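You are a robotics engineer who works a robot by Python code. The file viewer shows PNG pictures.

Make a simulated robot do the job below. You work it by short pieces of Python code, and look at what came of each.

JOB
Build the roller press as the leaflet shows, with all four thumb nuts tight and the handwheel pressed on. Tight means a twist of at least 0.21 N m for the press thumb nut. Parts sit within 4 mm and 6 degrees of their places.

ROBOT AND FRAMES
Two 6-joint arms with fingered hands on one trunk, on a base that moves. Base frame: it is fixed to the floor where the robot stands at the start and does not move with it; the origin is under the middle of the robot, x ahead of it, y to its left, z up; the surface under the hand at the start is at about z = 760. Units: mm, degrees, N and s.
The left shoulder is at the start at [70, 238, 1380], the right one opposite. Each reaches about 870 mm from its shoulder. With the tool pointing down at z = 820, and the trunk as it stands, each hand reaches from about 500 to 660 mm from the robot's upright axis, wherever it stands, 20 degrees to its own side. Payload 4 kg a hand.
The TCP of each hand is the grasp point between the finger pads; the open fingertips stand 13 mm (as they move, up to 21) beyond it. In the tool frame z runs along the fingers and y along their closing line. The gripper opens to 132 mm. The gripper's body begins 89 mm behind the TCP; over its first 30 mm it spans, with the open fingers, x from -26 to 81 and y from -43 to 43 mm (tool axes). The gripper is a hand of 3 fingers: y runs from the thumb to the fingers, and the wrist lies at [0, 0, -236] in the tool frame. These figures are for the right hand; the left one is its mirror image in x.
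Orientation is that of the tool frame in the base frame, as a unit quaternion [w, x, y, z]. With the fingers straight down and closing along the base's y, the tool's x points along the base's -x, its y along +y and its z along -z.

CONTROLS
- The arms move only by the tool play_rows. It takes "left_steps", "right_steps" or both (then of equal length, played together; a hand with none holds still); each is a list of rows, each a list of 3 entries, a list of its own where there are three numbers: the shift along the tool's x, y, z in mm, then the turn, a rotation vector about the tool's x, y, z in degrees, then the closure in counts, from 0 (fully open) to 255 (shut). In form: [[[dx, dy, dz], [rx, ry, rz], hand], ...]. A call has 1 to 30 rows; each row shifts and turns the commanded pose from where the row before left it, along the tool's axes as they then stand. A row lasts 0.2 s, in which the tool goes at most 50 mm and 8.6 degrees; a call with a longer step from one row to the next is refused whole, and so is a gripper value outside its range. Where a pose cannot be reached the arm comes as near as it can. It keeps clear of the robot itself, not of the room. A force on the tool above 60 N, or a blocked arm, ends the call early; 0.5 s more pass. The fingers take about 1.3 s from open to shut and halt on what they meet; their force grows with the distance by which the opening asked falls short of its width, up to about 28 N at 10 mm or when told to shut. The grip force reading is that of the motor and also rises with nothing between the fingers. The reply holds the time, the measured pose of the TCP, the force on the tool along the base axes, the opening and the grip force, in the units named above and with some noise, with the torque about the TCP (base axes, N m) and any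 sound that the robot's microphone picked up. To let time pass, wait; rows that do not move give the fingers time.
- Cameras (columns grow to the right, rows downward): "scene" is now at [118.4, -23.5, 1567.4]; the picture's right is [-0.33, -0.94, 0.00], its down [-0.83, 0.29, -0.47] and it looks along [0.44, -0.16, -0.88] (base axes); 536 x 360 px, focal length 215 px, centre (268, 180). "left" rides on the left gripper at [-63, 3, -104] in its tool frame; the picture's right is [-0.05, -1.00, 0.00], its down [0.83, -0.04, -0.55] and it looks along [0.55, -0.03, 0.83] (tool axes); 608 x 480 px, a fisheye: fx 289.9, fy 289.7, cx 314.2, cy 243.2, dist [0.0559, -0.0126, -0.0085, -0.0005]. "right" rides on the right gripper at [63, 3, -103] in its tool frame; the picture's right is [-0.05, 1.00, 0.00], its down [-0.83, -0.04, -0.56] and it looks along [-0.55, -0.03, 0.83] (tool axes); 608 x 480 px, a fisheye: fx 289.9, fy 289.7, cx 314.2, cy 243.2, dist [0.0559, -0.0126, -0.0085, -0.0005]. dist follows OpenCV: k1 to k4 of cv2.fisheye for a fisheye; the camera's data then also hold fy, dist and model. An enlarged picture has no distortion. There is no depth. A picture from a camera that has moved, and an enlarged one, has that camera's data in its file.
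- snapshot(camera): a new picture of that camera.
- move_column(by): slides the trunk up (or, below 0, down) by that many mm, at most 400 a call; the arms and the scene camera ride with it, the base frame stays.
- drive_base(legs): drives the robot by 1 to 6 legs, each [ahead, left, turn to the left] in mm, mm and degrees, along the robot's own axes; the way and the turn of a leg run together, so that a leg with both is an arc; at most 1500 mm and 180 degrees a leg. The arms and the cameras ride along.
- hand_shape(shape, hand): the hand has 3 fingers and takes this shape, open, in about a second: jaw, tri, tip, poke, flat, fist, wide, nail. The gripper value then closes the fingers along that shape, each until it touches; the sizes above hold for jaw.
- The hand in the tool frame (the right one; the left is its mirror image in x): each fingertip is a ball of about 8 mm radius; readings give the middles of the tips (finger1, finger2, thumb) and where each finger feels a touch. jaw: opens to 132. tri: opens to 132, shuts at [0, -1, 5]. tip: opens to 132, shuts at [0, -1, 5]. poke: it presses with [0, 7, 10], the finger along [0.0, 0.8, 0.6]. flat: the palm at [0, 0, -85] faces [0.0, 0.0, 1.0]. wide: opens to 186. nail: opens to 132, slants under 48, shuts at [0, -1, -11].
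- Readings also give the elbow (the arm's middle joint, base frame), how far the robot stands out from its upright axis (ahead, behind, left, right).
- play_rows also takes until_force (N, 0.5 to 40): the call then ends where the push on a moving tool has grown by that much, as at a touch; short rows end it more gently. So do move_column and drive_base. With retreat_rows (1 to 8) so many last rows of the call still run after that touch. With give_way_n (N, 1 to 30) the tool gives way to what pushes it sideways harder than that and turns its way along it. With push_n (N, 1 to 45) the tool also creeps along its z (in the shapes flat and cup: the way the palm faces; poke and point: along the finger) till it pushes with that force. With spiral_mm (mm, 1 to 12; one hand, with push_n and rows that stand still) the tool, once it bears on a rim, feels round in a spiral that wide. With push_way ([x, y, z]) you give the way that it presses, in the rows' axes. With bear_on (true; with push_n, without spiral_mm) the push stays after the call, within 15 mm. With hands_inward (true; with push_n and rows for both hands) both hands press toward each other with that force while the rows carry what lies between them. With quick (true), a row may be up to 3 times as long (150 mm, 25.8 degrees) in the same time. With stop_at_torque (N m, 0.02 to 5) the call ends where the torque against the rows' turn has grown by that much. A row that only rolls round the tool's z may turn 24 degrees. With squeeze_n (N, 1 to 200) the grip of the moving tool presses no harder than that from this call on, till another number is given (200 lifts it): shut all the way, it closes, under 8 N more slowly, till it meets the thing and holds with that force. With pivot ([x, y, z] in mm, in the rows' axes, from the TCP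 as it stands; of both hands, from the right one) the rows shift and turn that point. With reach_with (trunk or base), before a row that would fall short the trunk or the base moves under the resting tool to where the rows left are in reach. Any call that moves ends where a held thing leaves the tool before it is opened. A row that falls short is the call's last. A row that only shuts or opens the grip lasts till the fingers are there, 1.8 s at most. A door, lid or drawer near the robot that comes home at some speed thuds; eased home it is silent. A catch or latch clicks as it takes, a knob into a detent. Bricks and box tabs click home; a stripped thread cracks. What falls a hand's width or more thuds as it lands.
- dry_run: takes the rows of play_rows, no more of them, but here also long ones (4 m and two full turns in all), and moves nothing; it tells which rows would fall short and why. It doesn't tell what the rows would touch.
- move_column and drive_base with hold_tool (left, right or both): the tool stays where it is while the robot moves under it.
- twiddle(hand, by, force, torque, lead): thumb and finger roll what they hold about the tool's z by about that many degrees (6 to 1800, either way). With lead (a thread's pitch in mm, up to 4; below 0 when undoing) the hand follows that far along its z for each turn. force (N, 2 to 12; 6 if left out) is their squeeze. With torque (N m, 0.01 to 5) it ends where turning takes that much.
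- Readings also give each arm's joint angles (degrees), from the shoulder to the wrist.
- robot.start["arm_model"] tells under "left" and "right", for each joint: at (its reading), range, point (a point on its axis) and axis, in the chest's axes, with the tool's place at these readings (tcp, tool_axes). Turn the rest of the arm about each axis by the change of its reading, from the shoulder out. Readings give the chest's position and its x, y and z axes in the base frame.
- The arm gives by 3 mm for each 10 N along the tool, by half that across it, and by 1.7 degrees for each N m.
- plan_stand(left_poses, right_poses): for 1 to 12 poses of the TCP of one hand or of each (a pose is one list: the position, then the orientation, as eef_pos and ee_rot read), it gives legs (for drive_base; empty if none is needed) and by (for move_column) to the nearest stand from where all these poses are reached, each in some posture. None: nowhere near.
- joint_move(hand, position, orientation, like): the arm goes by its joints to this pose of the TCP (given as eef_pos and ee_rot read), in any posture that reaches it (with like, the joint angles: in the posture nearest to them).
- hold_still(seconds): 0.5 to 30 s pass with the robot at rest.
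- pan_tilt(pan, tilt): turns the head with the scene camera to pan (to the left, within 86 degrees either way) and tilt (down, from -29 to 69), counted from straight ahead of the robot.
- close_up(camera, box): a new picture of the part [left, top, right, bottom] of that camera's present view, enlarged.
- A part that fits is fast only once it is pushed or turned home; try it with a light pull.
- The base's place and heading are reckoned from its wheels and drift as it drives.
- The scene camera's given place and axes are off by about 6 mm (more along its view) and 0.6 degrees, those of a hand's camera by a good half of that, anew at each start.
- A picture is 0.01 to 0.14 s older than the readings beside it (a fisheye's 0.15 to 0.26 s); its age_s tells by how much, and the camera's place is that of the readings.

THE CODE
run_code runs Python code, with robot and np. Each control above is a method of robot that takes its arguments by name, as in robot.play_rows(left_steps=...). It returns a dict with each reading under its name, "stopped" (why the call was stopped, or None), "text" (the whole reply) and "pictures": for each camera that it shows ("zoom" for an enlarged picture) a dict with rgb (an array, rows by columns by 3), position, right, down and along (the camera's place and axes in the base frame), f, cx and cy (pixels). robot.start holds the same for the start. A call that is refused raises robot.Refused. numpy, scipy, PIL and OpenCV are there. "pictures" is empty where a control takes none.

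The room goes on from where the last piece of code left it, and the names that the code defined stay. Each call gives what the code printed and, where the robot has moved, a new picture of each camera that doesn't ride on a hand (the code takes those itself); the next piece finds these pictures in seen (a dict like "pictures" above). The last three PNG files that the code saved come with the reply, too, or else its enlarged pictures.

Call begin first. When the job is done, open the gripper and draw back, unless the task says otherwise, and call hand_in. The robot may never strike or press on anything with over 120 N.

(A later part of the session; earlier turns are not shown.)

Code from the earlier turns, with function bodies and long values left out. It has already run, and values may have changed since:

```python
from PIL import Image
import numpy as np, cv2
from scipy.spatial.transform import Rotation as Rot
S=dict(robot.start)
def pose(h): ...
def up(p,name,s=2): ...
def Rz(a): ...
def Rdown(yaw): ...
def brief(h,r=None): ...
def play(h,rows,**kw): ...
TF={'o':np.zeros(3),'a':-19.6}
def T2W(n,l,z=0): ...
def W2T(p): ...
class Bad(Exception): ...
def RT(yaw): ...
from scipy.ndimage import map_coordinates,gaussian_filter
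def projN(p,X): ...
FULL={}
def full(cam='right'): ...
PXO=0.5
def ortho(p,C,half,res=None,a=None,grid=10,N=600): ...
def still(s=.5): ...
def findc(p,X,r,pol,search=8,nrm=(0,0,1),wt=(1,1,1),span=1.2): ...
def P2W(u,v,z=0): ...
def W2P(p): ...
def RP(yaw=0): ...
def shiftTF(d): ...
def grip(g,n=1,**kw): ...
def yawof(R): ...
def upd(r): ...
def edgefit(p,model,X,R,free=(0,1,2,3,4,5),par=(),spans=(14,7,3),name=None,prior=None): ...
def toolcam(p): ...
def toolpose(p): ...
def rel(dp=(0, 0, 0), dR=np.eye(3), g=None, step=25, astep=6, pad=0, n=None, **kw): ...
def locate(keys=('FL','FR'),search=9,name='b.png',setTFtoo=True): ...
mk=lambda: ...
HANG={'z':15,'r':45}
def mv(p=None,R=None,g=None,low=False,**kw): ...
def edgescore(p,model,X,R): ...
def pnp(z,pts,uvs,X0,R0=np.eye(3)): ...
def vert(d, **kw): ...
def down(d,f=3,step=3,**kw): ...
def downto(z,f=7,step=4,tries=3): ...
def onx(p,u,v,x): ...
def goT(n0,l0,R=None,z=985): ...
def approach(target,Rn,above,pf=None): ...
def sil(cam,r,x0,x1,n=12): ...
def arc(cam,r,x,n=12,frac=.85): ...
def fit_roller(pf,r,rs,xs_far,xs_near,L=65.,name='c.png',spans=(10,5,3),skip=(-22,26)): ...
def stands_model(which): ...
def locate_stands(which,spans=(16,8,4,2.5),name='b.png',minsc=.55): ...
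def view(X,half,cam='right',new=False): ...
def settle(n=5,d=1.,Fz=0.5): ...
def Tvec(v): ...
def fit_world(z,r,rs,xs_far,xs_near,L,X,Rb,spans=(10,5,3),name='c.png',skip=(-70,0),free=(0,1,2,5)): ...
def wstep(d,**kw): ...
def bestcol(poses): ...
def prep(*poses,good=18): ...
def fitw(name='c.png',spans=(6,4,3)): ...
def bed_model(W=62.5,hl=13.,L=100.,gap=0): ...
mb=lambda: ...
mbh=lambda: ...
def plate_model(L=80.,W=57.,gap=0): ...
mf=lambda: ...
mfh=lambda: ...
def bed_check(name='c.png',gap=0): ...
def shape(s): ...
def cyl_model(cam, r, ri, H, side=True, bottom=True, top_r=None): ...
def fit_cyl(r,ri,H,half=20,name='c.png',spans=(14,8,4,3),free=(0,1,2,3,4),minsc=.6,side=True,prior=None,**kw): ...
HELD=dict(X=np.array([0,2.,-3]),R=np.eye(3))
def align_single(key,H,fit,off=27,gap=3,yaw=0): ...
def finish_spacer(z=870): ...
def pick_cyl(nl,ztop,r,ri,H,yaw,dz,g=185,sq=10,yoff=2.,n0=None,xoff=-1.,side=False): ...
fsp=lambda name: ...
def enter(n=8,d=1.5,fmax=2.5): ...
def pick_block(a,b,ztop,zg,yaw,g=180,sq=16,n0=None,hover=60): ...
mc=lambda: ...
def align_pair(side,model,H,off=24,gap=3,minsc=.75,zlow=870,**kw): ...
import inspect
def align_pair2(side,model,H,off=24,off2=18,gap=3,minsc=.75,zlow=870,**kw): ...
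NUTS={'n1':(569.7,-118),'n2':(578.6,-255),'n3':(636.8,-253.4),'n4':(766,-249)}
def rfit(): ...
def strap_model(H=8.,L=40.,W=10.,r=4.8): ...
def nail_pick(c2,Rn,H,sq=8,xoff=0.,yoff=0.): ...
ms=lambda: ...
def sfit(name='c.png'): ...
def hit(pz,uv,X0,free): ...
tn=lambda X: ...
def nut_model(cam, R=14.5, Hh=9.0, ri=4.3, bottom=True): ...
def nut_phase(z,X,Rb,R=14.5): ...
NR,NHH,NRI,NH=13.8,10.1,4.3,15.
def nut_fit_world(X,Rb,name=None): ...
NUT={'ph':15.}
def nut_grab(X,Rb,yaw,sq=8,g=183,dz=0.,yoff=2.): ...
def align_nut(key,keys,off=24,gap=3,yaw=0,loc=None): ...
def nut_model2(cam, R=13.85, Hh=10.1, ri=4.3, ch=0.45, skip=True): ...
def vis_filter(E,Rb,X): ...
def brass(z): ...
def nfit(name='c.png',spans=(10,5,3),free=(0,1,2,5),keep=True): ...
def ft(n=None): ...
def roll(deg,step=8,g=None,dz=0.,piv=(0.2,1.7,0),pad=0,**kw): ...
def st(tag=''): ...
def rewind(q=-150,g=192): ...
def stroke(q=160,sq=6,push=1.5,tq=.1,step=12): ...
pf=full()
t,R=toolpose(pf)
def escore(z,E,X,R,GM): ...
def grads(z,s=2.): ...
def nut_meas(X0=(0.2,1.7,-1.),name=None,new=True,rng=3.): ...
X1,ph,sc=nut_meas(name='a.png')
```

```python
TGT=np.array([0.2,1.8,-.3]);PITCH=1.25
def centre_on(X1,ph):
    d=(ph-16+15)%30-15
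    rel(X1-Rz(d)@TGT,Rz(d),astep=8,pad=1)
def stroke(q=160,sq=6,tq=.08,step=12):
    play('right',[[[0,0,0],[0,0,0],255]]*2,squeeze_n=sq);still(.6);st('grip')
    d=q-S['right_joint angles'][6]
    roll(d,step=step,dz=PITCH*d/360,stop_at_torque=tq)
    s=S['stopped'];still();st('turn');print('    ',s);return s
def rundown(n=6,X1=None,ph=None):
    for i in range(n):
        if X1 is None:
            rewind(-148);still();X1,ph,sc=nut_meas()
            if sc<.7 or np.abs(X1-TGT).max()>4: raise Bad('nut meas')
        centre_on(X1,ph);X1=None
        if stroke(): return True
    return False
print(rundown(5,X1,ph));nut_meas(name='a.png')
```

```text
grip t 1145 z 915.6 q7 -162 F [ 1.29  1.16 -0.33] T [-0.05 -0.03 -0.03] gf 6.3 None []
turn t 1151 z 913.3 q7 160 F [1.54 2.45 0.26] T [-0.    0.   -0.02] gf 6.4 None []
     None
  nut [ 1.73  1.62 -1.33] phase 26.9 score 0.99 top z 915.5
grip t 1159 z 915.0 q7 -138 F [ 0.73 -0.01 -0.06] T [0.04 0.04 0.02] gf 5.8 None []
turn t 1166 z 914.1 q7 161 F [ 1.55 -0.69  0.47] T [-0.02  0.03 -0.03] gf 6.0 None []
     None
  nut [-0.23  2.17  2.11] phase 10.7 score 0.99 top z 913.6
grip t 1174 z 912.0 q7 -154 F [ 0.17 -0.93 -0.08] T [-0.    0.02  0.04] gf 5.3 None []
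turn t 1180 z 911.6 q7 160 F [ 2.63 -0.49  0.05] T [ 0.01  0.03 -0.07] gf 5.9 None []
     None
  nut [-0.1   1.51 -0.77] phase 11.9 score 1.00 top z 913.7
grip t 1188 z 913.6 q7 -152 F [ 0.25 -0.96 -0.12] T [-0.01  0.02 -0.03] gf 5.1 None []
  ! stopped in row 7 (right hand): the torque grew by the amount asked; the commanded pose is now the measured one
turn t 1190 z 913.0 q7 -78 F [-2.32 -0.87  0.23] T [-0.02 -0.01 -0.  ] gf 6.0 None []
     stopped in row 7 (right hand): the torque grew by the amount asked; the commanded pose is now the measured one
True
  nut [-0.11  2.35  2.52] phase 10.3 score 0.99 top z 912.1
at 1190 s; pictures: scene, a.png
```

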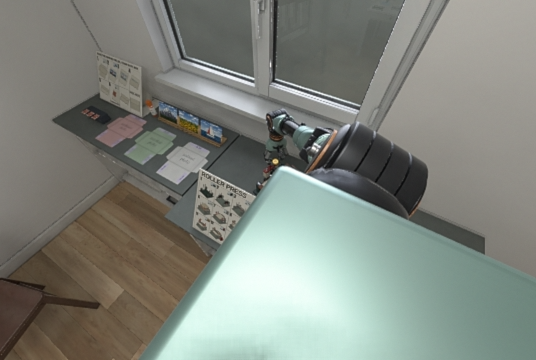

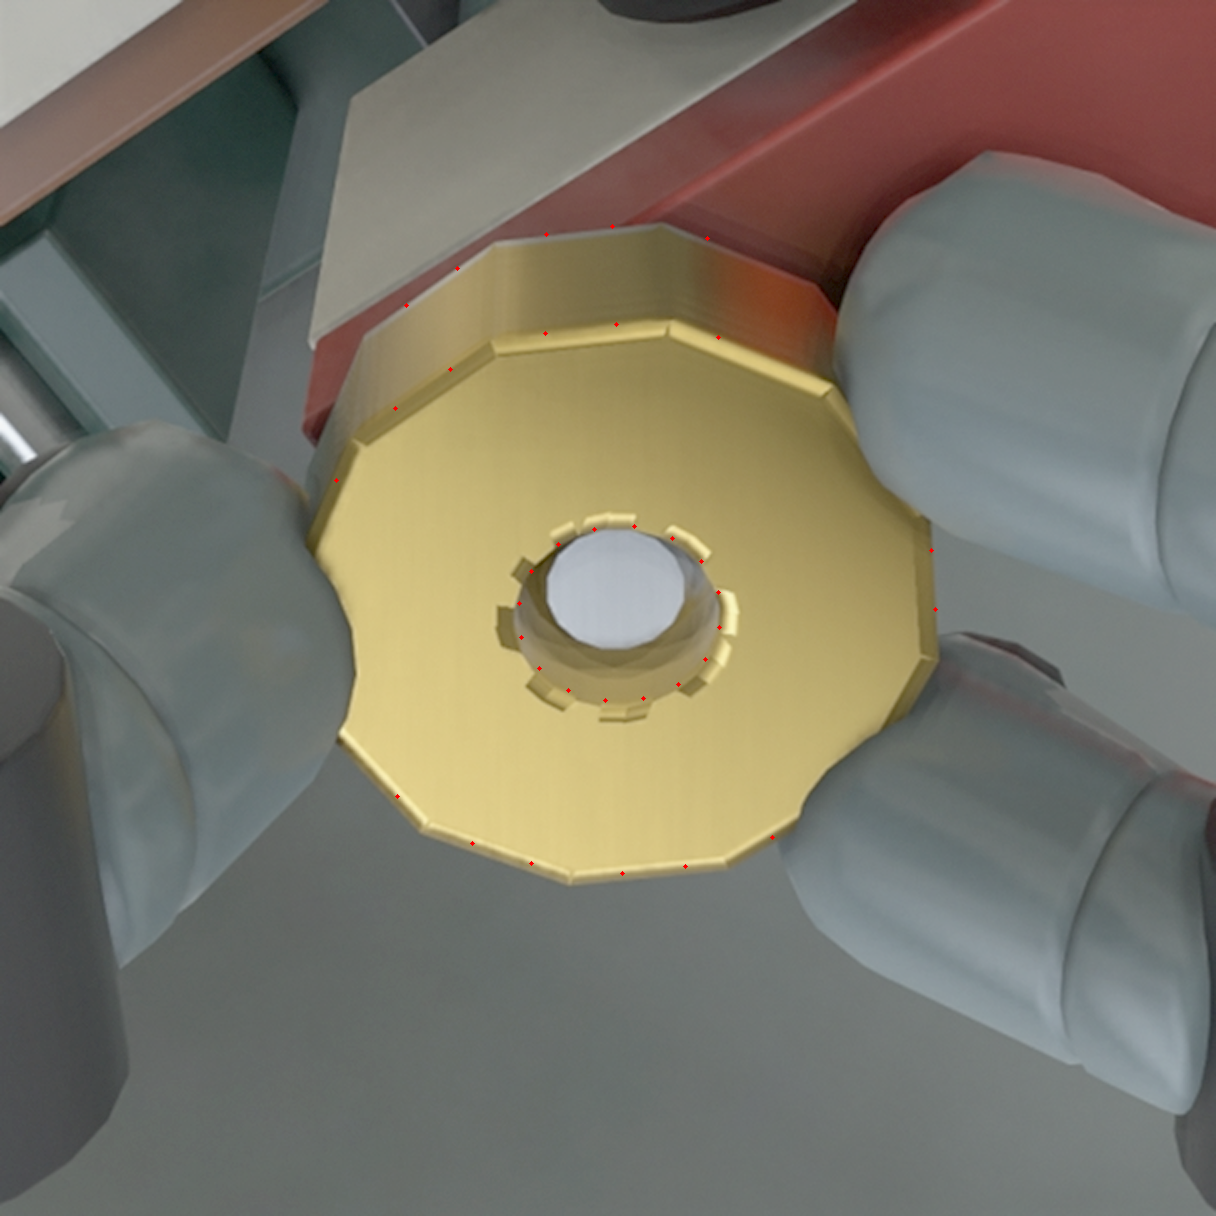

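```python
def tq(n=10):
    T=[];F=[]
    for i in range(n):
        still(.5);p,R=pose('right');T.append(R.T@np.array(S['right_ft_torque']));F.append(R.T@np.array(S['right_mean force']))
    return np.mean(T,0),np.mean(F,0),np.std(T,0)[2]
play('right',[[[0,0,0],[0,0,0],192]]*1);still();X1,ph,sc=nut_meas()
centre_on(X1-[0,0,.3],ph);T0,F0,sd=tq(12);print('zero',T0.round(3),F0,sd)
play('right',[[[0,0,0],[0,0,0],255]]*2,squeeze_n=20);still(.6);st('grip');print(S.get('right_touch'))
X1,ph0,sc=nut_meas();tot=0
for i in range(8):
    roll(3,step=1.5);tot+=3;T,F,sd=tq(6);print(tot,'Tz %.3f'%(T[2]-T0[2]),F,S['right_grip_force'])
    if T[2]-T0[2]<-.2: break
X1,ph,sc=nut_meas(name='a.png')
```

```text
nut [-0.96  1.63  3.  ] phase 10.5 score 0.99 top z 911.8
zero [ 0.   -0.01 -0.  ] [ 0.07  0.01 -0.04] 0.02059874154224728
grip t 1201 z 910.4 q7 -85 F [-0.7   0.57  0.38] T [-0.05  0.01 -0.04] gf 17.7 None []
[[8.1, 13.8, 5.3], [-8.6, 10.5, 5.1], [0.7, -11.3, 3.1]]
  nut [ 0.61  2.6  -0.63] phase 16.2 score 0.98 top z 911.0
3 Tz -0.100 [ 0.49 -0.87 -0.49] 19.6
6 Tz -0.104 [-1.43 -1.3  -0.04] 20.4
9 Tz -0.125 [-1.98 -1.82 -0.12] 20.0
12 Tz -0.103 [-2.05 -1.95 -0.08] 20.1
15 Tz -0.104 [-1.88 -1.52 -0.05] 19.9
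18 Tz -0.132 [-2.22 -1.44  0.04] 20.3
21 Tz -0.152 [-2.27 -1.63 -0.02] 19.9
24 Tz -0.140 [-2.62 -1.18  0.04] 19.9
  nut [0.16 2.3  0.24] phase 12.5 score 0.99 top z 911.1
at 1231 s; pictures: scene, a.png
```

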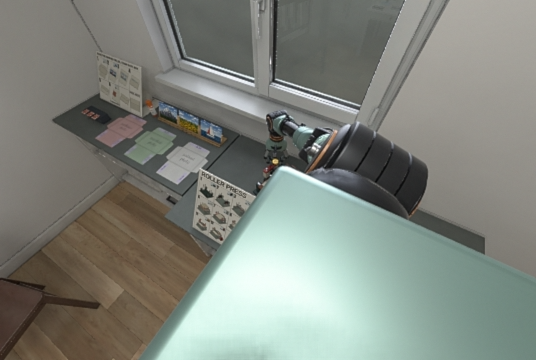

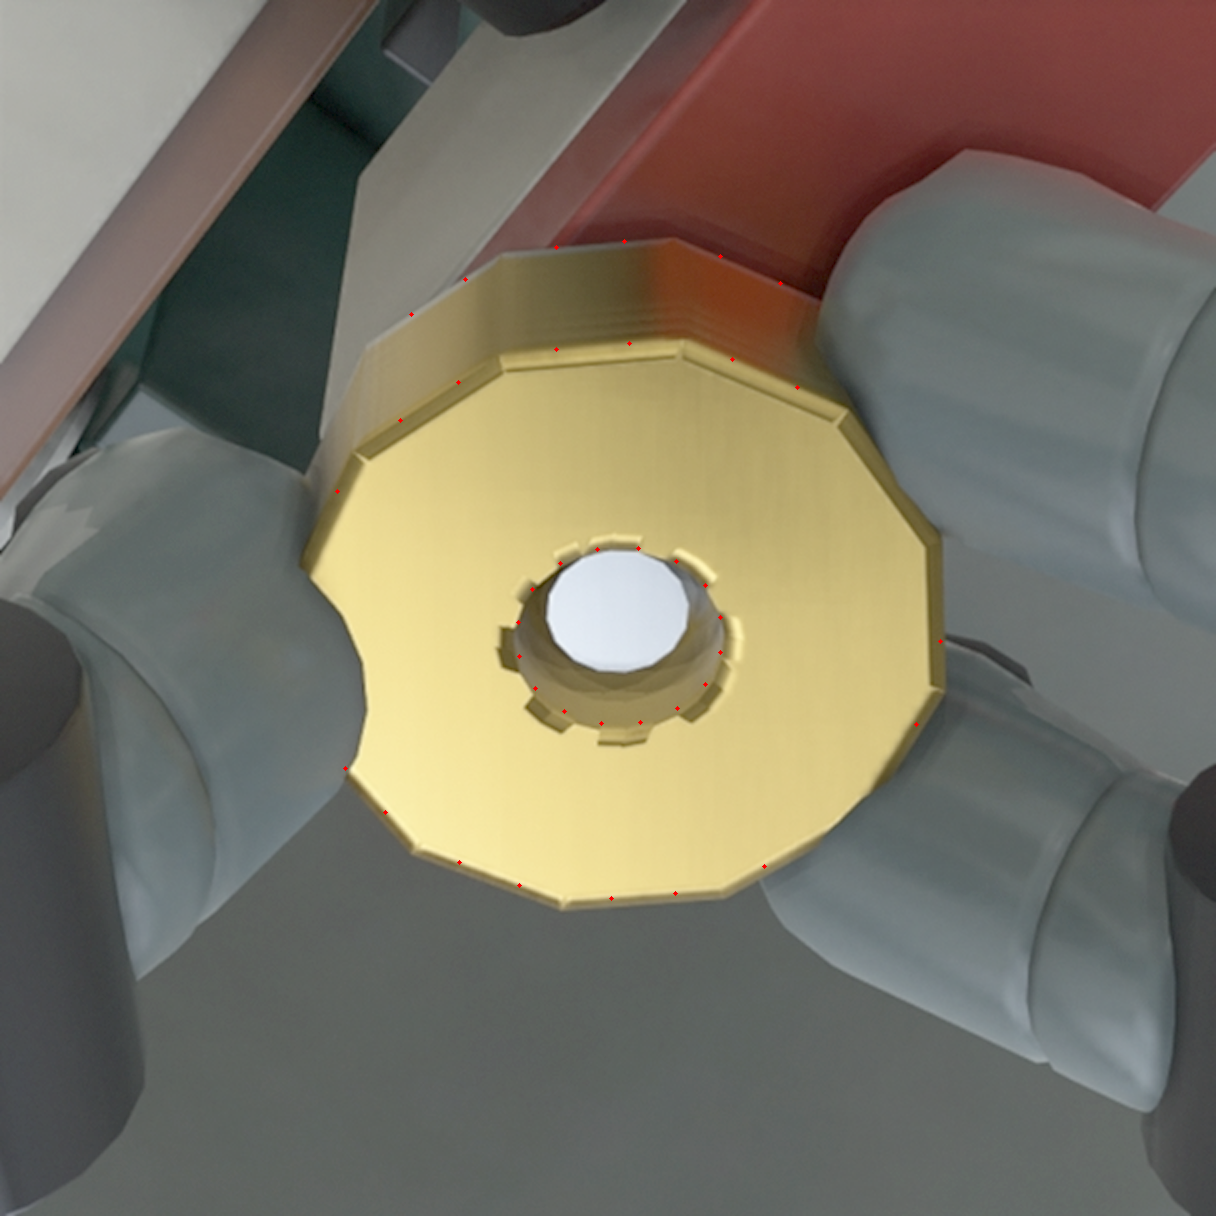

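```python
for i in range(12):
    roll(8,step=2);tot+=8;T,F,sd=tq(6);print(tot,'Tz %.3f'%(T[2]-T0[2]),F,S['right_grip_force'],[l for l in S['text'].split('\n') if 'sound' in l])
    if T[2]-T0[2]<-.275: break
X1,ph,sc=nut_meas(name='a.png')
```

```text
32 Tz -0.159 [-2.8  -2.15  0.03] 20.3 []
40 Tz -0.162 [-3.08 -2.16 -0.15] 19.9 []
48 Tz -0.072 [-3.13 -0.58 -0.02] 20.2 []
56 Tz -0.178 [-6.1  -1.06  0.13] 19.6 []
64 Tz -0.183 [-5.08 -1.39  0.05] 19.6 []
72 Tz -0.203 [-6.06 -1.71  0.04] 20.0 []
80 Tz -0.227 [-6.19 -0.92 -0.11] 20.1 []
88 Tz -0.238 [-6.12 -0.64  0.07] 20.4 []
96 Tz -0.252 [-6.71 -1.38  0.03] 20.3 []
104 Tz -0.295 [-6.81 -2.11 -0.06] 20.3 []
  nut [ 3.48  2.39 -2.17] phase 24.1 score 0.97 top z 913.1
at 1273 s; pictures: scene, a.png
```

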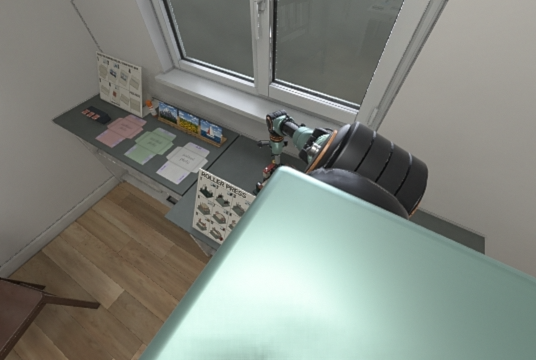

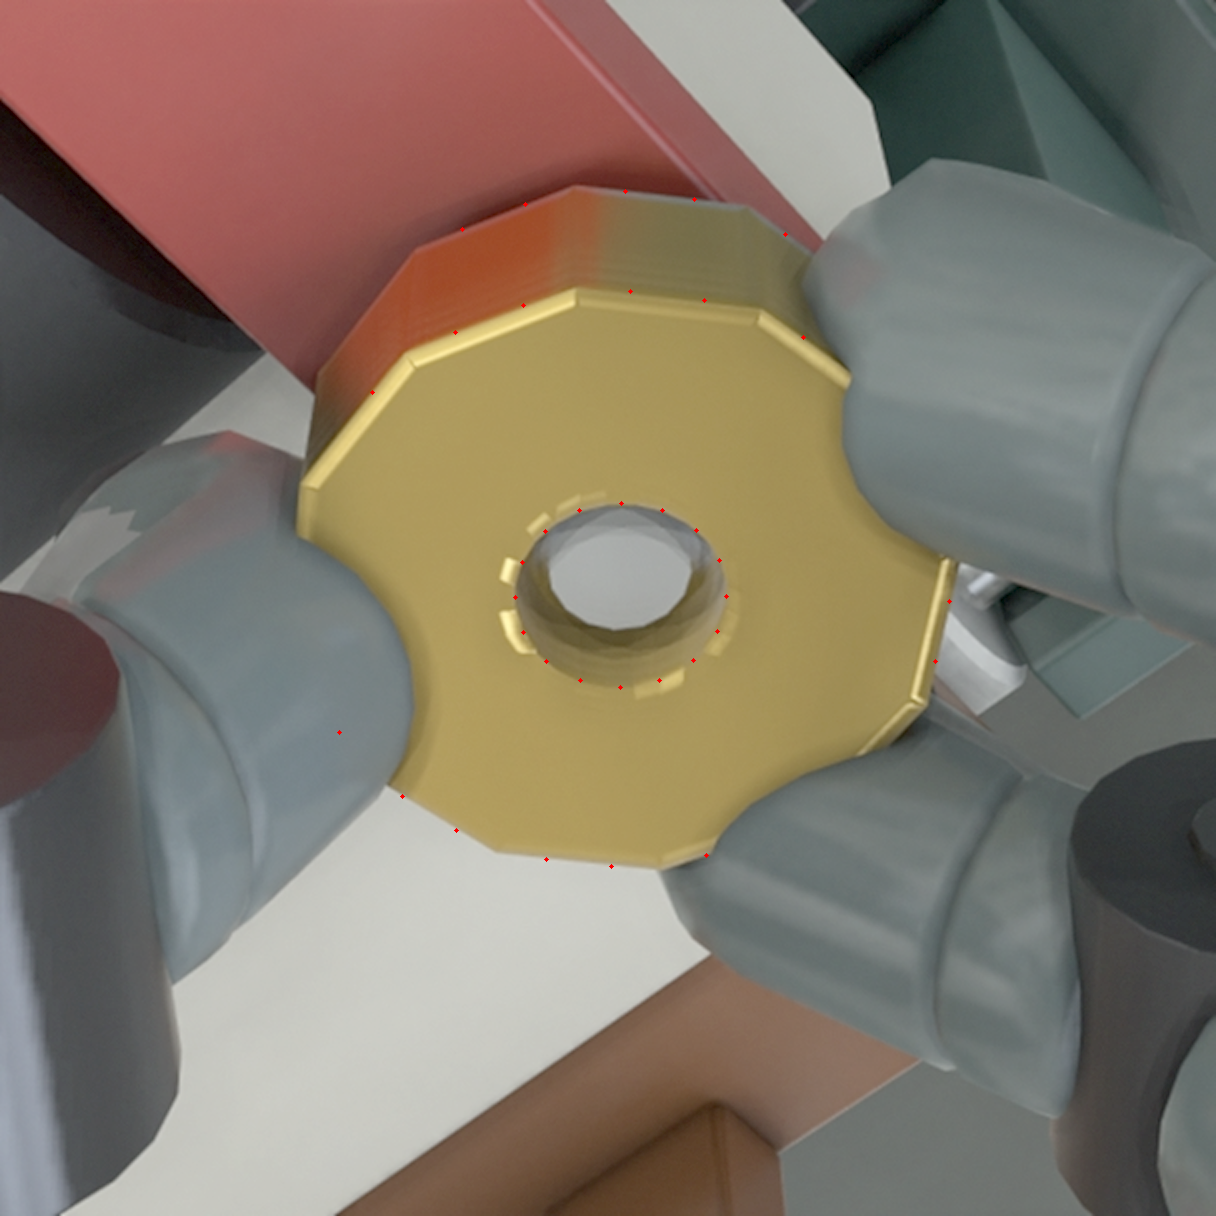

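```python
print(S['right_fingertips'],S.get('right_touch'),S['right_width'])
roll(-2,step=1)
play('right',[[[0,0,0],[0,0,0],192]]*2);still();X1,ph,sc=nut_meas(name='b.png')
centre_on(X1-[0,0,0],ph);still();X1,ph,sc=nut_meas();T0,F0,sd=tq(8);print('zero',T0.round(3),F0,sd)
play('right',[[[0,0,0],[0,0,0],255]]*2,squeeze_n=20);still(.6);st('grip');print(S['right_fingertips'],S.get('right_touch'))
X1,ph0,sc=nut_meas();tot=0
for i in range(8):
    roll(2,step=1);tot+=2;T,F,sd=tq(6);print(tot,'Tz %.3f'%(T[2]-T0[2]),F,S['right_grip_force'],S['right_width'],S.get('right_touch'));X1,ph,sc=nut_meas(name='a.png')
    if T[2]-T0[2]<-.27: break
```

```text
[[12.4, 16.4, 3.7], [-12.1, 11.3, 4.7], [-0.6, -15.5, 3.1]] [[10.1, 12.7, 3.9], [-6.5, 8.3, 5.1], [2.4, -11.7, 2.8]] 16.0
  nut [ 2.97  2.23 -1.8 ] phase 26.7 score 1.00 top z 911.4
  nut [-3.66  1.86  0.47] phase 15.4 score 1.00 top z 912.4
zero [0.01 0.   0.01] [-0.08 -0.07  0.03] 0.011072351578503762
grip t 1284 z 910.9 q7 30 F [0.93 0.63 0.08] T [-0.02 -0.01  0.  ] gf 14.0 None []
[[13.0, 13.8, 5.1], [-11.5, 19.2, 4.4], [0.8, -17.5, 4.3]] [[7.9, 9.1, 4.5], [-10.2, 12.8, 5.2], [-0.6, -12.1, 3.5]]
  nut [-3.44  1.79 -0.82] phase 4.9 score 0.98 top z 912.3
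2 Tz -0.051 [-0.64 -1.47  0.43] 20.1 17.8 [[8.0, 9.1, 5.9], [-9.9, 13.3, 5.1], [-0.9, -12.0, 3.9]]
  nut [-3.9   1.69 -0.14] phase 13.5 score 0.98 top z 912.4
4 Tz -0.113 [-1.7  -2.08  3.11] 19.8 17.8 [[7.4, 9.4, 5.3], [-9.0, 14.8, 5.2], [0.0, -12.0, 4.4]]
  nut [-3.61  1.72 -0.34] phase 11.9 score 0.98 top z 912.9
6 Tz -0.133 [-1.39 -1.81  1.28] 19.9 17.8 [[7.4, 8.6, 4.9], [-8.8, 14.4, 4.8], [0.1, -12.3, 4.4]]
  nut [-3.56  1.75 -0.51] phase 21.6 score 0.98 top z 913.1
8 Tz -0.155 [-1.56 -2.11  3.37] 19.9 17.8 [[7.8, 9.7, 5.0], [-8.5, 13.7, 5.3], [-0.3, -12.1, 4.4]]
  nut [-4.14  1.84  0.49] phase 7.6 score 0.95 top z 912.1
10 Tz -0.170 [-1.57 -1.69  0.96] 19.8 17.8 [[8.0, 8.6, 5.3], [-6.8, 14.0, 5.4], [0.1, -12.0, 4.2]]
  nut [-4.05  1.98  0.3 ] phase 5.5 score 0.97 top z 912.8
12 Tz -0.178 [-1.81 -2.11  0.81] 19.7 17.8 [[8.5, 8.8, 5.2], [-7.5, 15.1, 5.6], [0.3, -11.9, 3.5]]
  nut [-4.09  2.19  0.3 ] phase 3.9 score 0.97 top z 913.4
14 Tz -0.216 [-1.58 -1.6   0.61] 19.8 17.6 [[8.2, 9.0, 5.1], [-8.0, 14.8, 4.8], [1.6, -11.8, 5.3]]
  nut [-4.12  2.3   0.45] phase 2.6 score 0.97 top z 912.2
16 Tz -0.267 [ 0.45 -2.32  0.83] 20.0 17.6 [[7.4, 8.7, 5.8], [-8.5, 13.2, 4.5], [0.8, -12.5, 3.5]]
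  nut [-3.92  2.38  0.45] phase 0.3 score 0.98 top z 911.5
at 1314 s; pictures: scene, b.png, a.png
```

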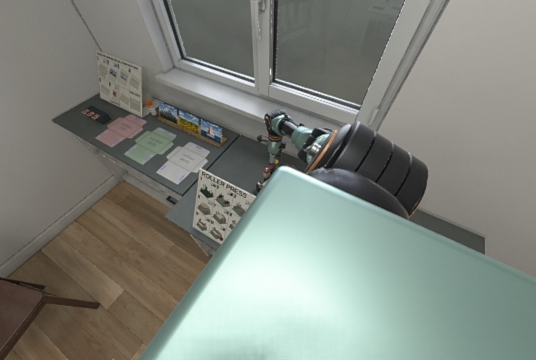

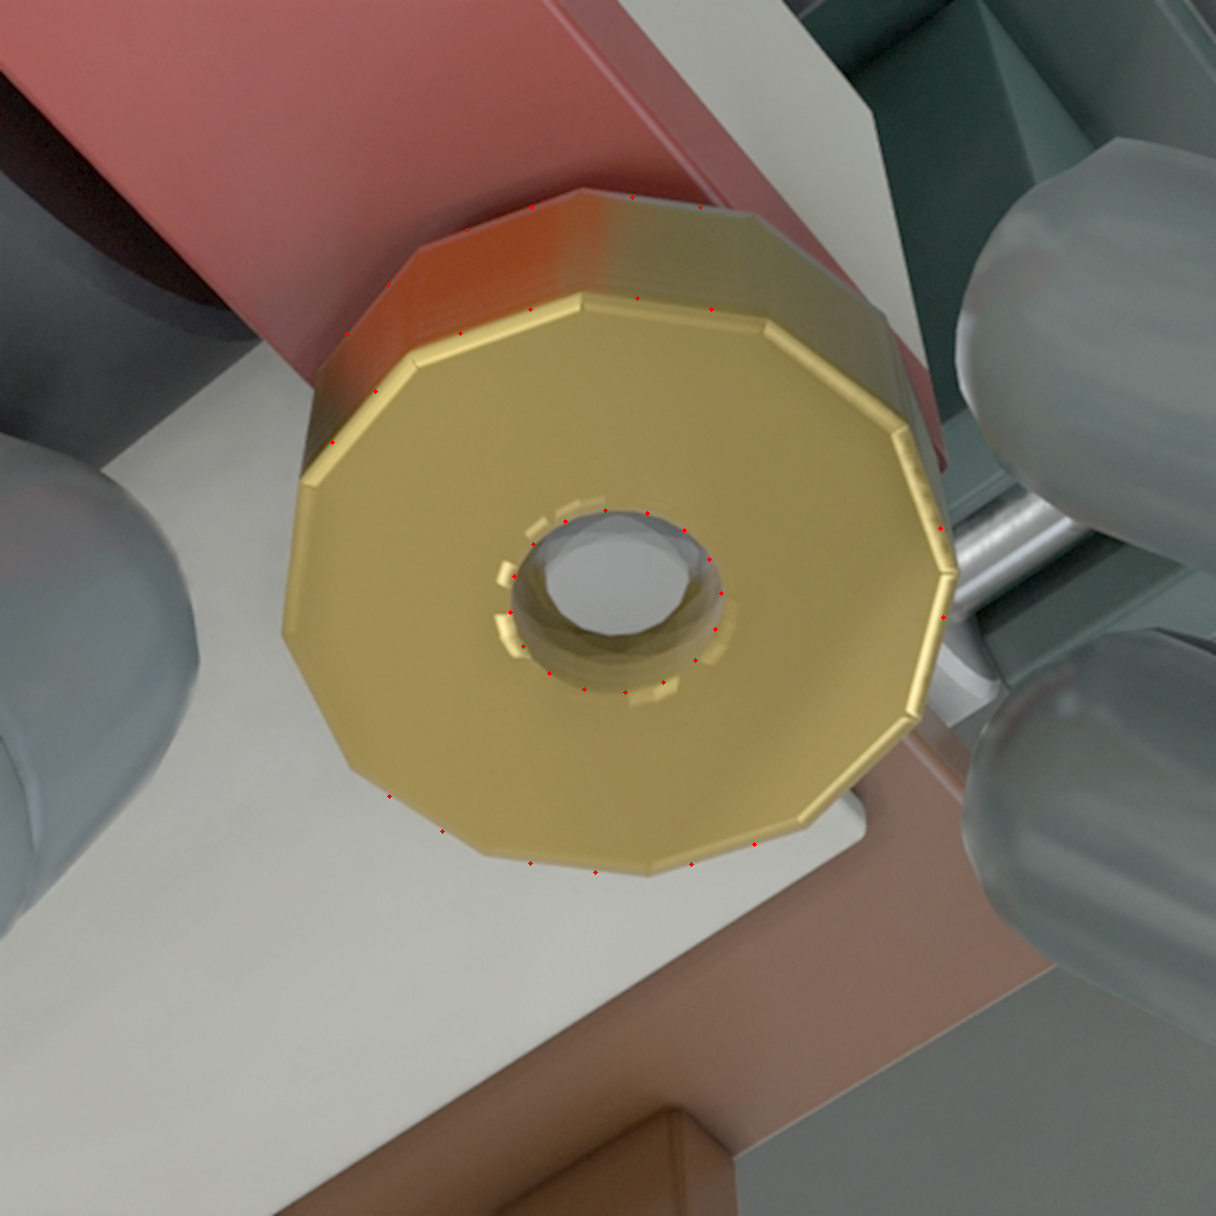

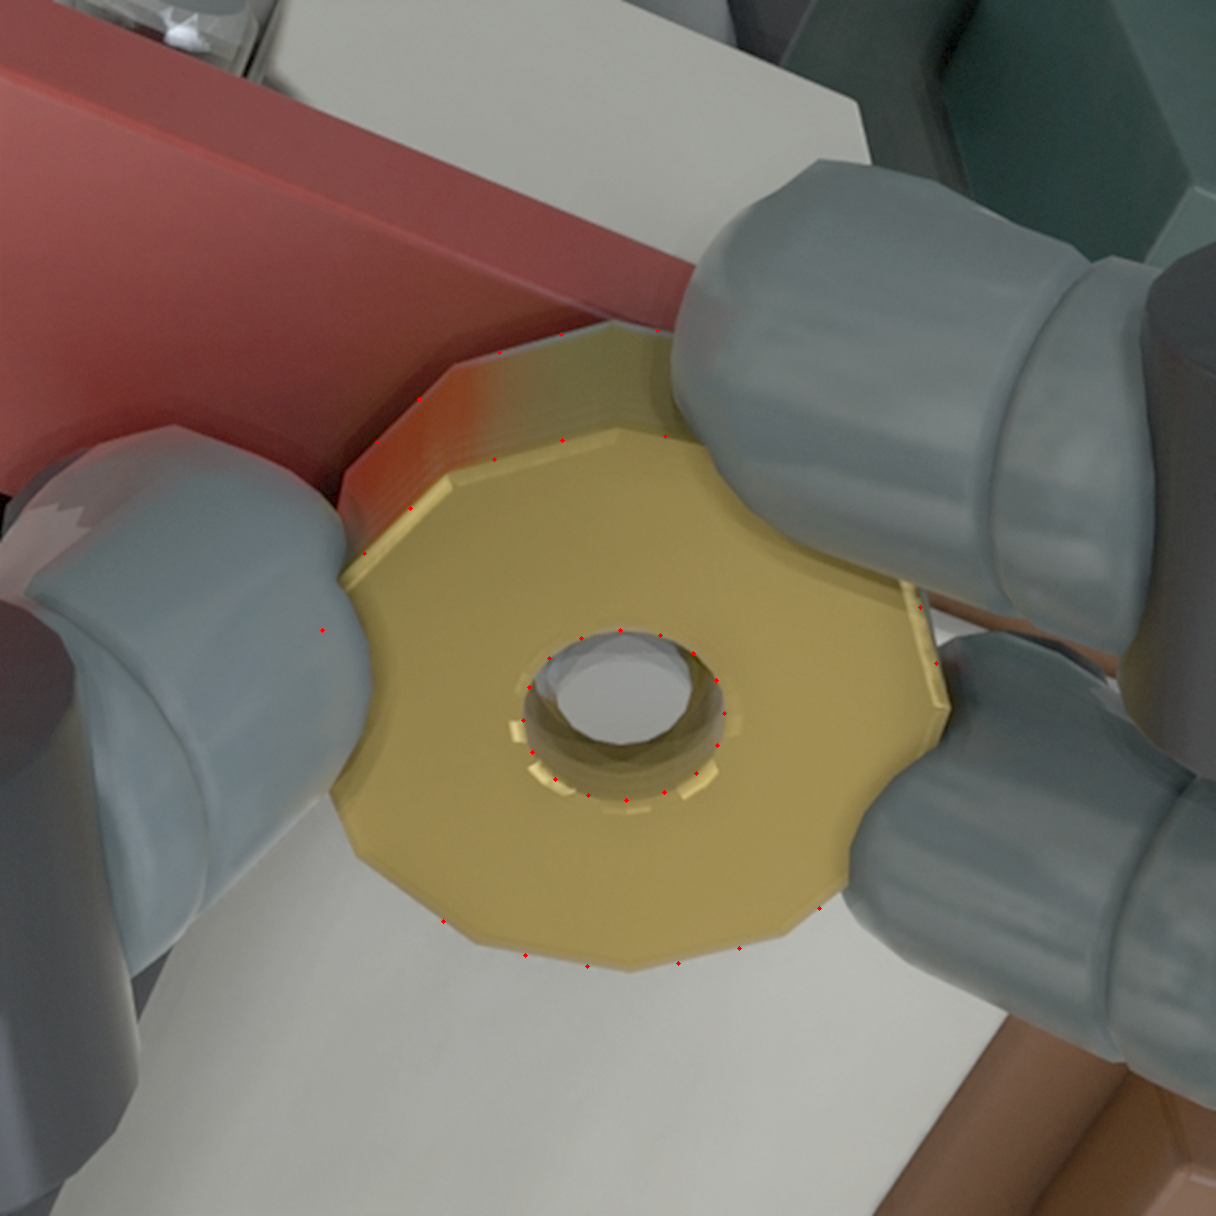

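```python
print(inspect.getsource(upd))
roll(-3,step=1.5);play('right',[[[0,0,0],[0,0,0],190]]*2);still();vert(-45);mv(None,RP(0));still()
pf=locate(('FL','FR'),search=6);up(pf,'a.png',1.5)
X=P2W(-77,28,912);z=view(X,25);c,rr,e=findc(z,X,NRI,1,4);print(W2P(c),rr,e)
def go_nut(k,yaw,n0=None):
    nl=NUTS[k];n0=n0 if n0 is not None else float(np.clip(nl[0]-560,20,85));HANG.update(z=15,r=45)
    goT(n0,nl[1]-340,RT(yaw));tg=T2W(*nl,783);Rn=RT(yaw);a=tg+[0,0,50];mid=np.r_[a[:2],920]
    try: prep((mid,Rn),good=8)
    except Bad:
        p,_=pose('right');m0=np.r_[p[:2],900];prep((m0,Rn),good=8);mv(m0,Rn,quiet=True);mid[2]=900;prep((mid,Rn),good=8)
    mv(mid,Rn,g=183,quiet=True);prep((a,Rn),(tg,Rn));mv(a,Rn);still();pf=full()
    X,Rb=nut_fit_world(tg,Rn,name='c.png');up(pf,'b.png',1.5);shiftTF(np.r_[(X-tg)[:2],0]);return X,Rb
X,Rb=go_nut('n2',0)
```

```text
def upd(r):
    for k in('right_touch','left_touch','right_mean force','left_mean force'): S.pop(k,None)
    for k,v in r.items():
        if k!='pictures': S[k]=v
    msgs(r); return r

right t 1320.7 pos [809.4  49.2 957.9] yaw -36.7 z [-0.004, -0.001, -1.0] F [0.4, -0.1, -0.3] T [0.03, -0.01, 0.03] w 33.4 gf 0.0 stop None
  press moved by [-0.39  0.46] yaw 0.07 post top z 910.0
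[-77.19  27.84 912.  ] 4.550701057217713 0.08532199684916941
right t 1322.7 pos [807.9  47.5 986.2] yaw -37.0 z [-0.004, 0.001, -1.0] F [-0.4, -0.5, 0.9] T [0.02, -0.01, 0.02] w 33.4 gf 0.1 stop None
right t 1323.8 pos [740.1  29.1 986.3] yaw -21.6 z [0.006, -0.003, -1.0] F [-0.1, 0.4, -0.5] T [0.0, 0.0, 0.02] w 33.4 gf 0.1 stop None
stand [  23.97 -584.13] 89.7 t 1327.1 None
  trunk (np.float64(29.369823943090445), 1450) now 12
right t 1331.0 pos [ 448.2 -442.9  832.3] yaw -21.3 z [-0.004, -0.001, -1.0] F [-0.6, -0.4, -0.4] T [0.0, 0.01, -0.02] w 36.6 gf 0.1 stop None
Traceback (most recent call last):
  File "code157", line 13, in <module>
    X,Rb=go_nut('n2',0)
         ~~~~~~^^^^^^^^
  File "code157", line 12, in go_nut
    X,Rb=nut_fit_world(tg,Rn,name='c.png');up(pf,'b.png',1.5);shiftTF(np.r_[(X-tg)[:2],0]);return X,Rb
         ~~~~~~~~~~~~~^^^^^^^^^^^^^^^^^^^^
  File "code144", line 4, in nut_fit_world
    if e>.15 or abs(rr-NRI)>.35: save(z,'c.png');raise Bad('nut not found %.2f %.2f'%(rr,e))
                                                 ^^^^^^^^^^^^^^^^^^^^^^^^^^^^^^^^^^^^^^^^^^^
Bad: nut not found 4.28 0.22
at 1331 s; pictures: scene, b.png, a.png, c.png
```

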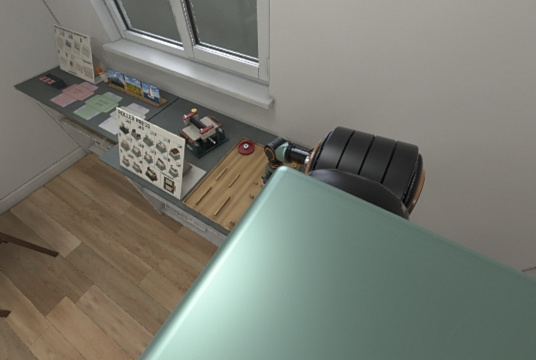

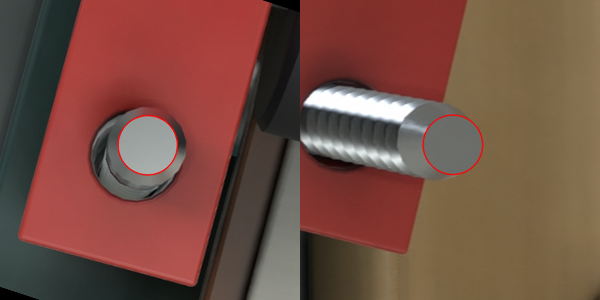

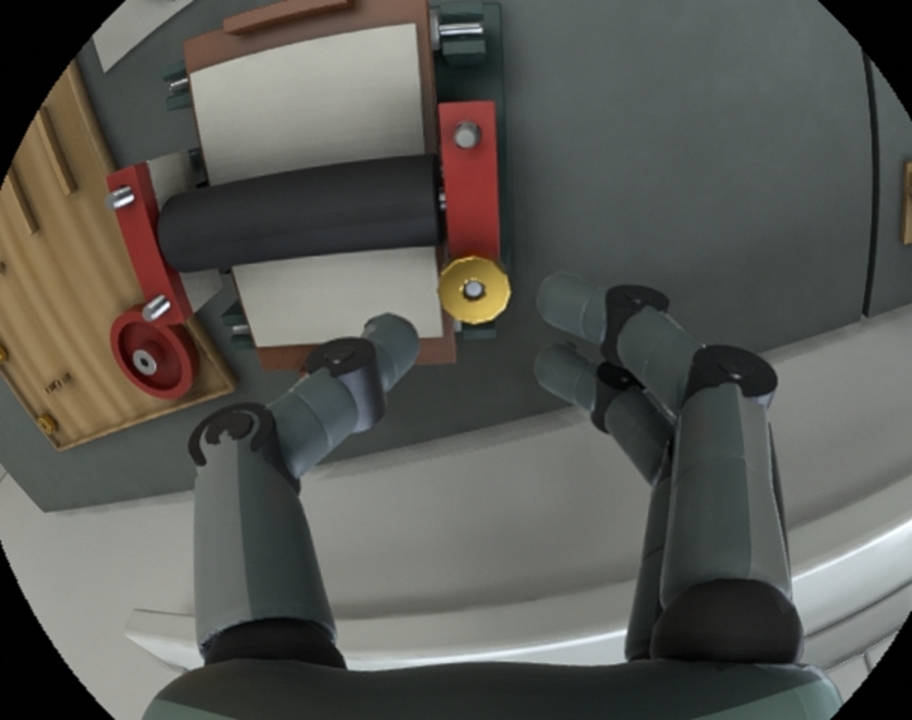

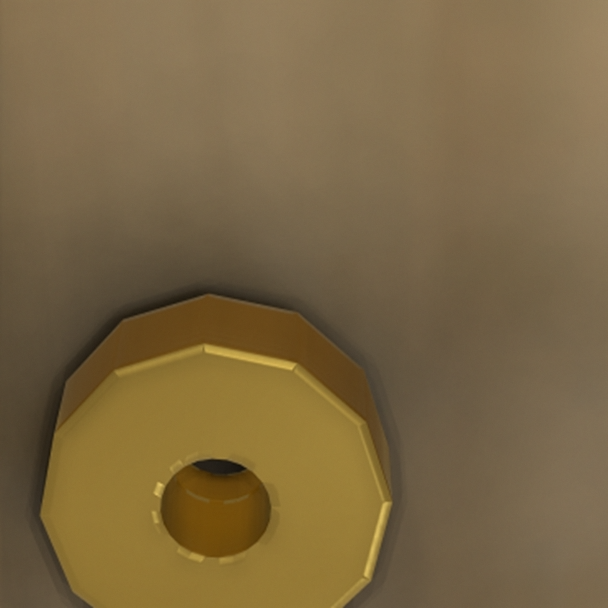

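```python
def nut_find(tg):
    z=view(tg,45);zb=z['rgb'].astype(float);g=ortho(z,tg,40,N=200,grid=0).astype(float);m=((g[...,0]+g[...,1])/2-g[...,2]>58)&(g[...,1]>.72*g[...,0])&((g[...,2]/(g[...,0]+1))<.5)
    k=cv2.filter2D(m.astype(np.float32),-1,cv2.getStructuringElement(cv2.MORPH_ELLIPSE,(67,67)).astype(np.float32),borderType=cv2.BORDER_CONSTANT);iy,ix=np.unravel_index(k.argmax(),k.shape)
    return tg+Rz(TF['a'])@np.array([-(iy-100)*.4,-(ix-100)*.4,0])
tg=T2W(*NUTS['n2'],783);c=nut_find(tg);print(W2T(c))
X,Rb=nut_fit_world(c,RT(0),name='c.png');pf=FULL['right'];up(pf,'a.png',1.5)
z=view(X,60);Image.fromarray(ortho(z,np.r_[X[:2],776],55)).save('b.png')
```

```text
[ 594.6 -262.2  783. ]
  nut [ 594.46 -262.57  783.13] 0.23
at 1331 s; pictures: c.png, a.png, b.png
```

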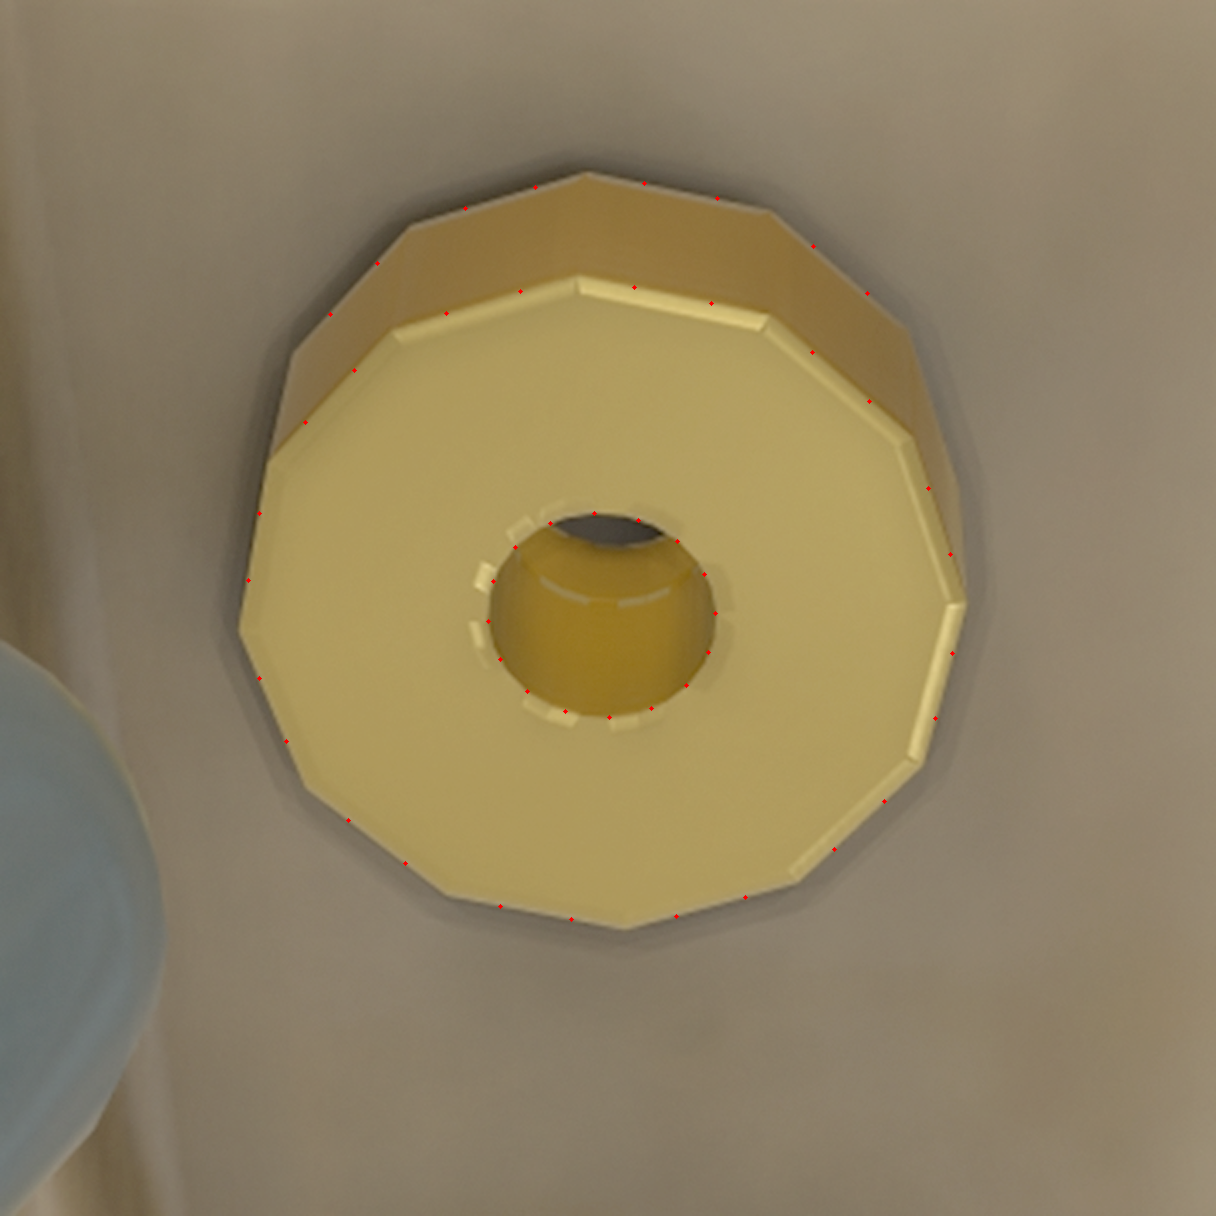

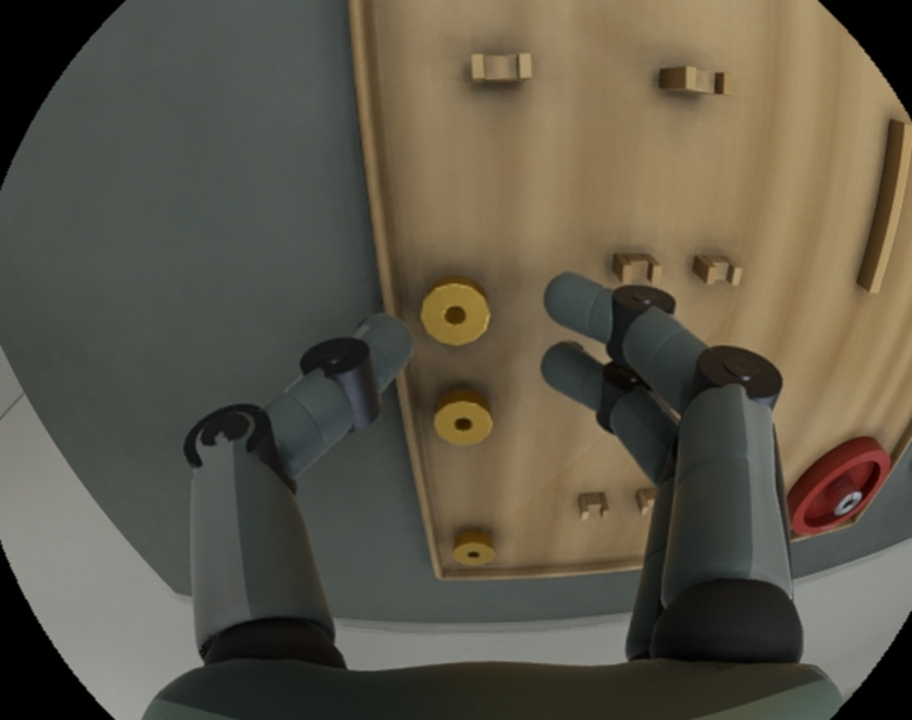

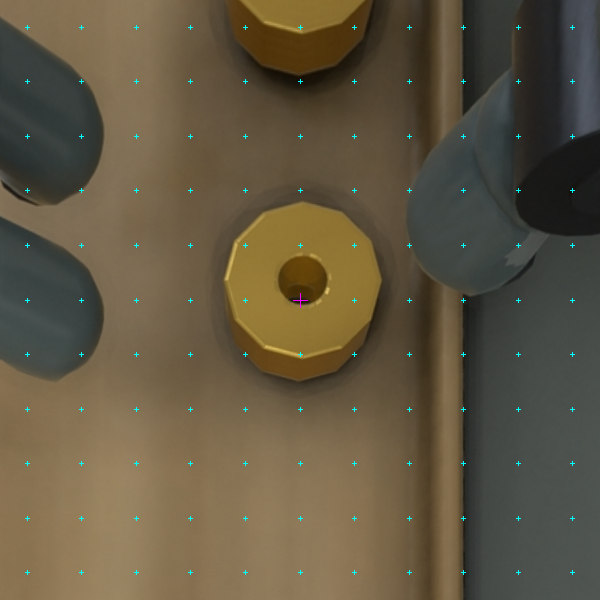

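```python
def nfit(name='c.png',**kw):
    X1,ph,sc=nut_meas(HELD['X'],name=name,new=False,rng=2.)
    if sc<.8: raise Bad('nut fit')
    NUT['hist'].append(X1);NUT['ph']=ph;HELD['R']=np.eye(3)
    # keep the depth from the running mean, slide along the view ray
    zm=np.mean([x[2] for x in NUT['hist']]);cam=np.array([63,3,-103.]);HELD['X']=cam+(X1-cam)*(zm-cam[2])/(X1[2]-cam[2]);print('    ->',HELD['X'])
def nut_grab(X,Rb,yaw,sq=8,g=183,dz=0.,yoff=2.):
    best=min((Rb@Rz(15+30*k) for k in range(12)),key=lambda R:np.linalg.norm(Rot.from_matrix(RT(yaw).T@R).as_rotvec()))
    Rn=Rdown(yawof(best));print('  yaw',yawof(Rn)-TF['a']);grip(g);a=X+[0,0,50];prep((a,Rn),(X,Rn));mv(a,Rn,quiet=True);still();full()
    X,Rb=nut_fit_world(X,Rb);approach(X-Rn@[0,yoff,0],Rn,20);still();full()
    X,Rb=nut_fit_world(X,Rb);approach(X-Rn@[0,yoff,0],Rn,16);down(16+dz,3,3)
    if S['stopped']: print(S.get('right_touch'));raise Bad('touch')
    grip(255,n=2,squeeze_n=sq);still(1);print(S.get('right_touch'));brief('right')
    vert(-15,step=5);vert(-45);still();full()
    HELD.update(X=np.array([0,yoff,-dz]),R=np.eye(3));NUT['hist']=[];nfit()
TFn=np.r_[(X-tg)[:2],0]
nut_grab(X,Rb,-75)
HANG.update(z=17,r=45);goT(95,-190,RP(0))
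dp,dR=align_nut('BR',('BR','FR','FL'))
```

```text
yaw -75.01127017988935
grip 183 w 36.6 gf 0.1 tips [[11.4, 27.5, 6.7], [-12.2, 26.7, 6.2], [-0.4, -28.0, 4.4]]
  nut [ 594.04 -263.14  784.19] 0.2
  nut [ 594.17 -264.    783.61] 0.23
right t 1339.1 pos [ 456.8 -457.3  783.4] yaw -96.6 z [0.01, -0.005, -1.0] F [0.7, 0.0, 0.1] T [0.01, 0.0, 0.01] w 36.6 gf 0.1 stop None
grip 255 w 17.4 gf 6.4 tips [[11.4, 18.0, 6.2], [-11.8, 16.0, 5.3], [-0.3, -19.7, 4.5]]
[[7.5, 13.6, 5.0], [-8.3, 11.2, 5.4], [1.8, -11.9, 3.7]]
right t 1341.8 pos [ 456.9 -457.6  783.2] yaw -96.5 z [0.008, -0.006, -1.0] F [-1.0, -0.8, -0.5] T [-0.02, -0.02, -0.01] w 18.1 gf 8.3 stop None
  nut [-0.1   1.54  0.12] phase 16.7 score 1.00 top z 844.0
    -> [-0.1   1.54  0.12]
right t 1347.5 pos [ 484.  -442.6  985.3] yaw -37.0 z [-0.004, -0.001, -1.0] F [-0.6, 0.5, -0.7] T [0.01, 0.0, 0.0] w 17.8 gf 8.0 stop None
stand [  96.23 -195.95] 89.4 t 1350.5 None
right t 1352.6 pos [739.2 -95.4 939.9] yaw -36.6 z [-0.002, 0.001, -1.0] F [-0.1, -0.1, -0.4] T [0.01, 0.02, 0.02] w 17.8 gf 7.9 stop None
  press moved by [-0.98  0.66] yaw -0.16 post top z 908.4
  nut [-0.95  1.46  1.73] phase 15.7 score 0.99 top z 939.4
    -> [-0.46  1.47  0.93]
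  step [3.62 0.6  8.84] turn [0.01 0.06 0.42]
  press moved by [-0.81  1.37] yaw 0.06 post top z 907.9
  nut [-0.13  1.59 -0.03] phase 15.7 score 1.00 top z 932.2
    -> [-0.52  1.58  0.61]
  step [3.62 0.6  2.69] turn [-0.1  -0.09 -0.1 ]
  press moved by [-0.   -1.16] yaw 0.03 post top z 909.2
  nut [-0.88  1.47  1.58] phase 16.0 score 1.00 top z 929.1
    -> [-0.44  1.48  0.85]
  step [20.24 -0.25  2.6 ] turn [-0.07 -0.03 -0.12]
at 1355 s; pictures: scene, b.png, c.png
```

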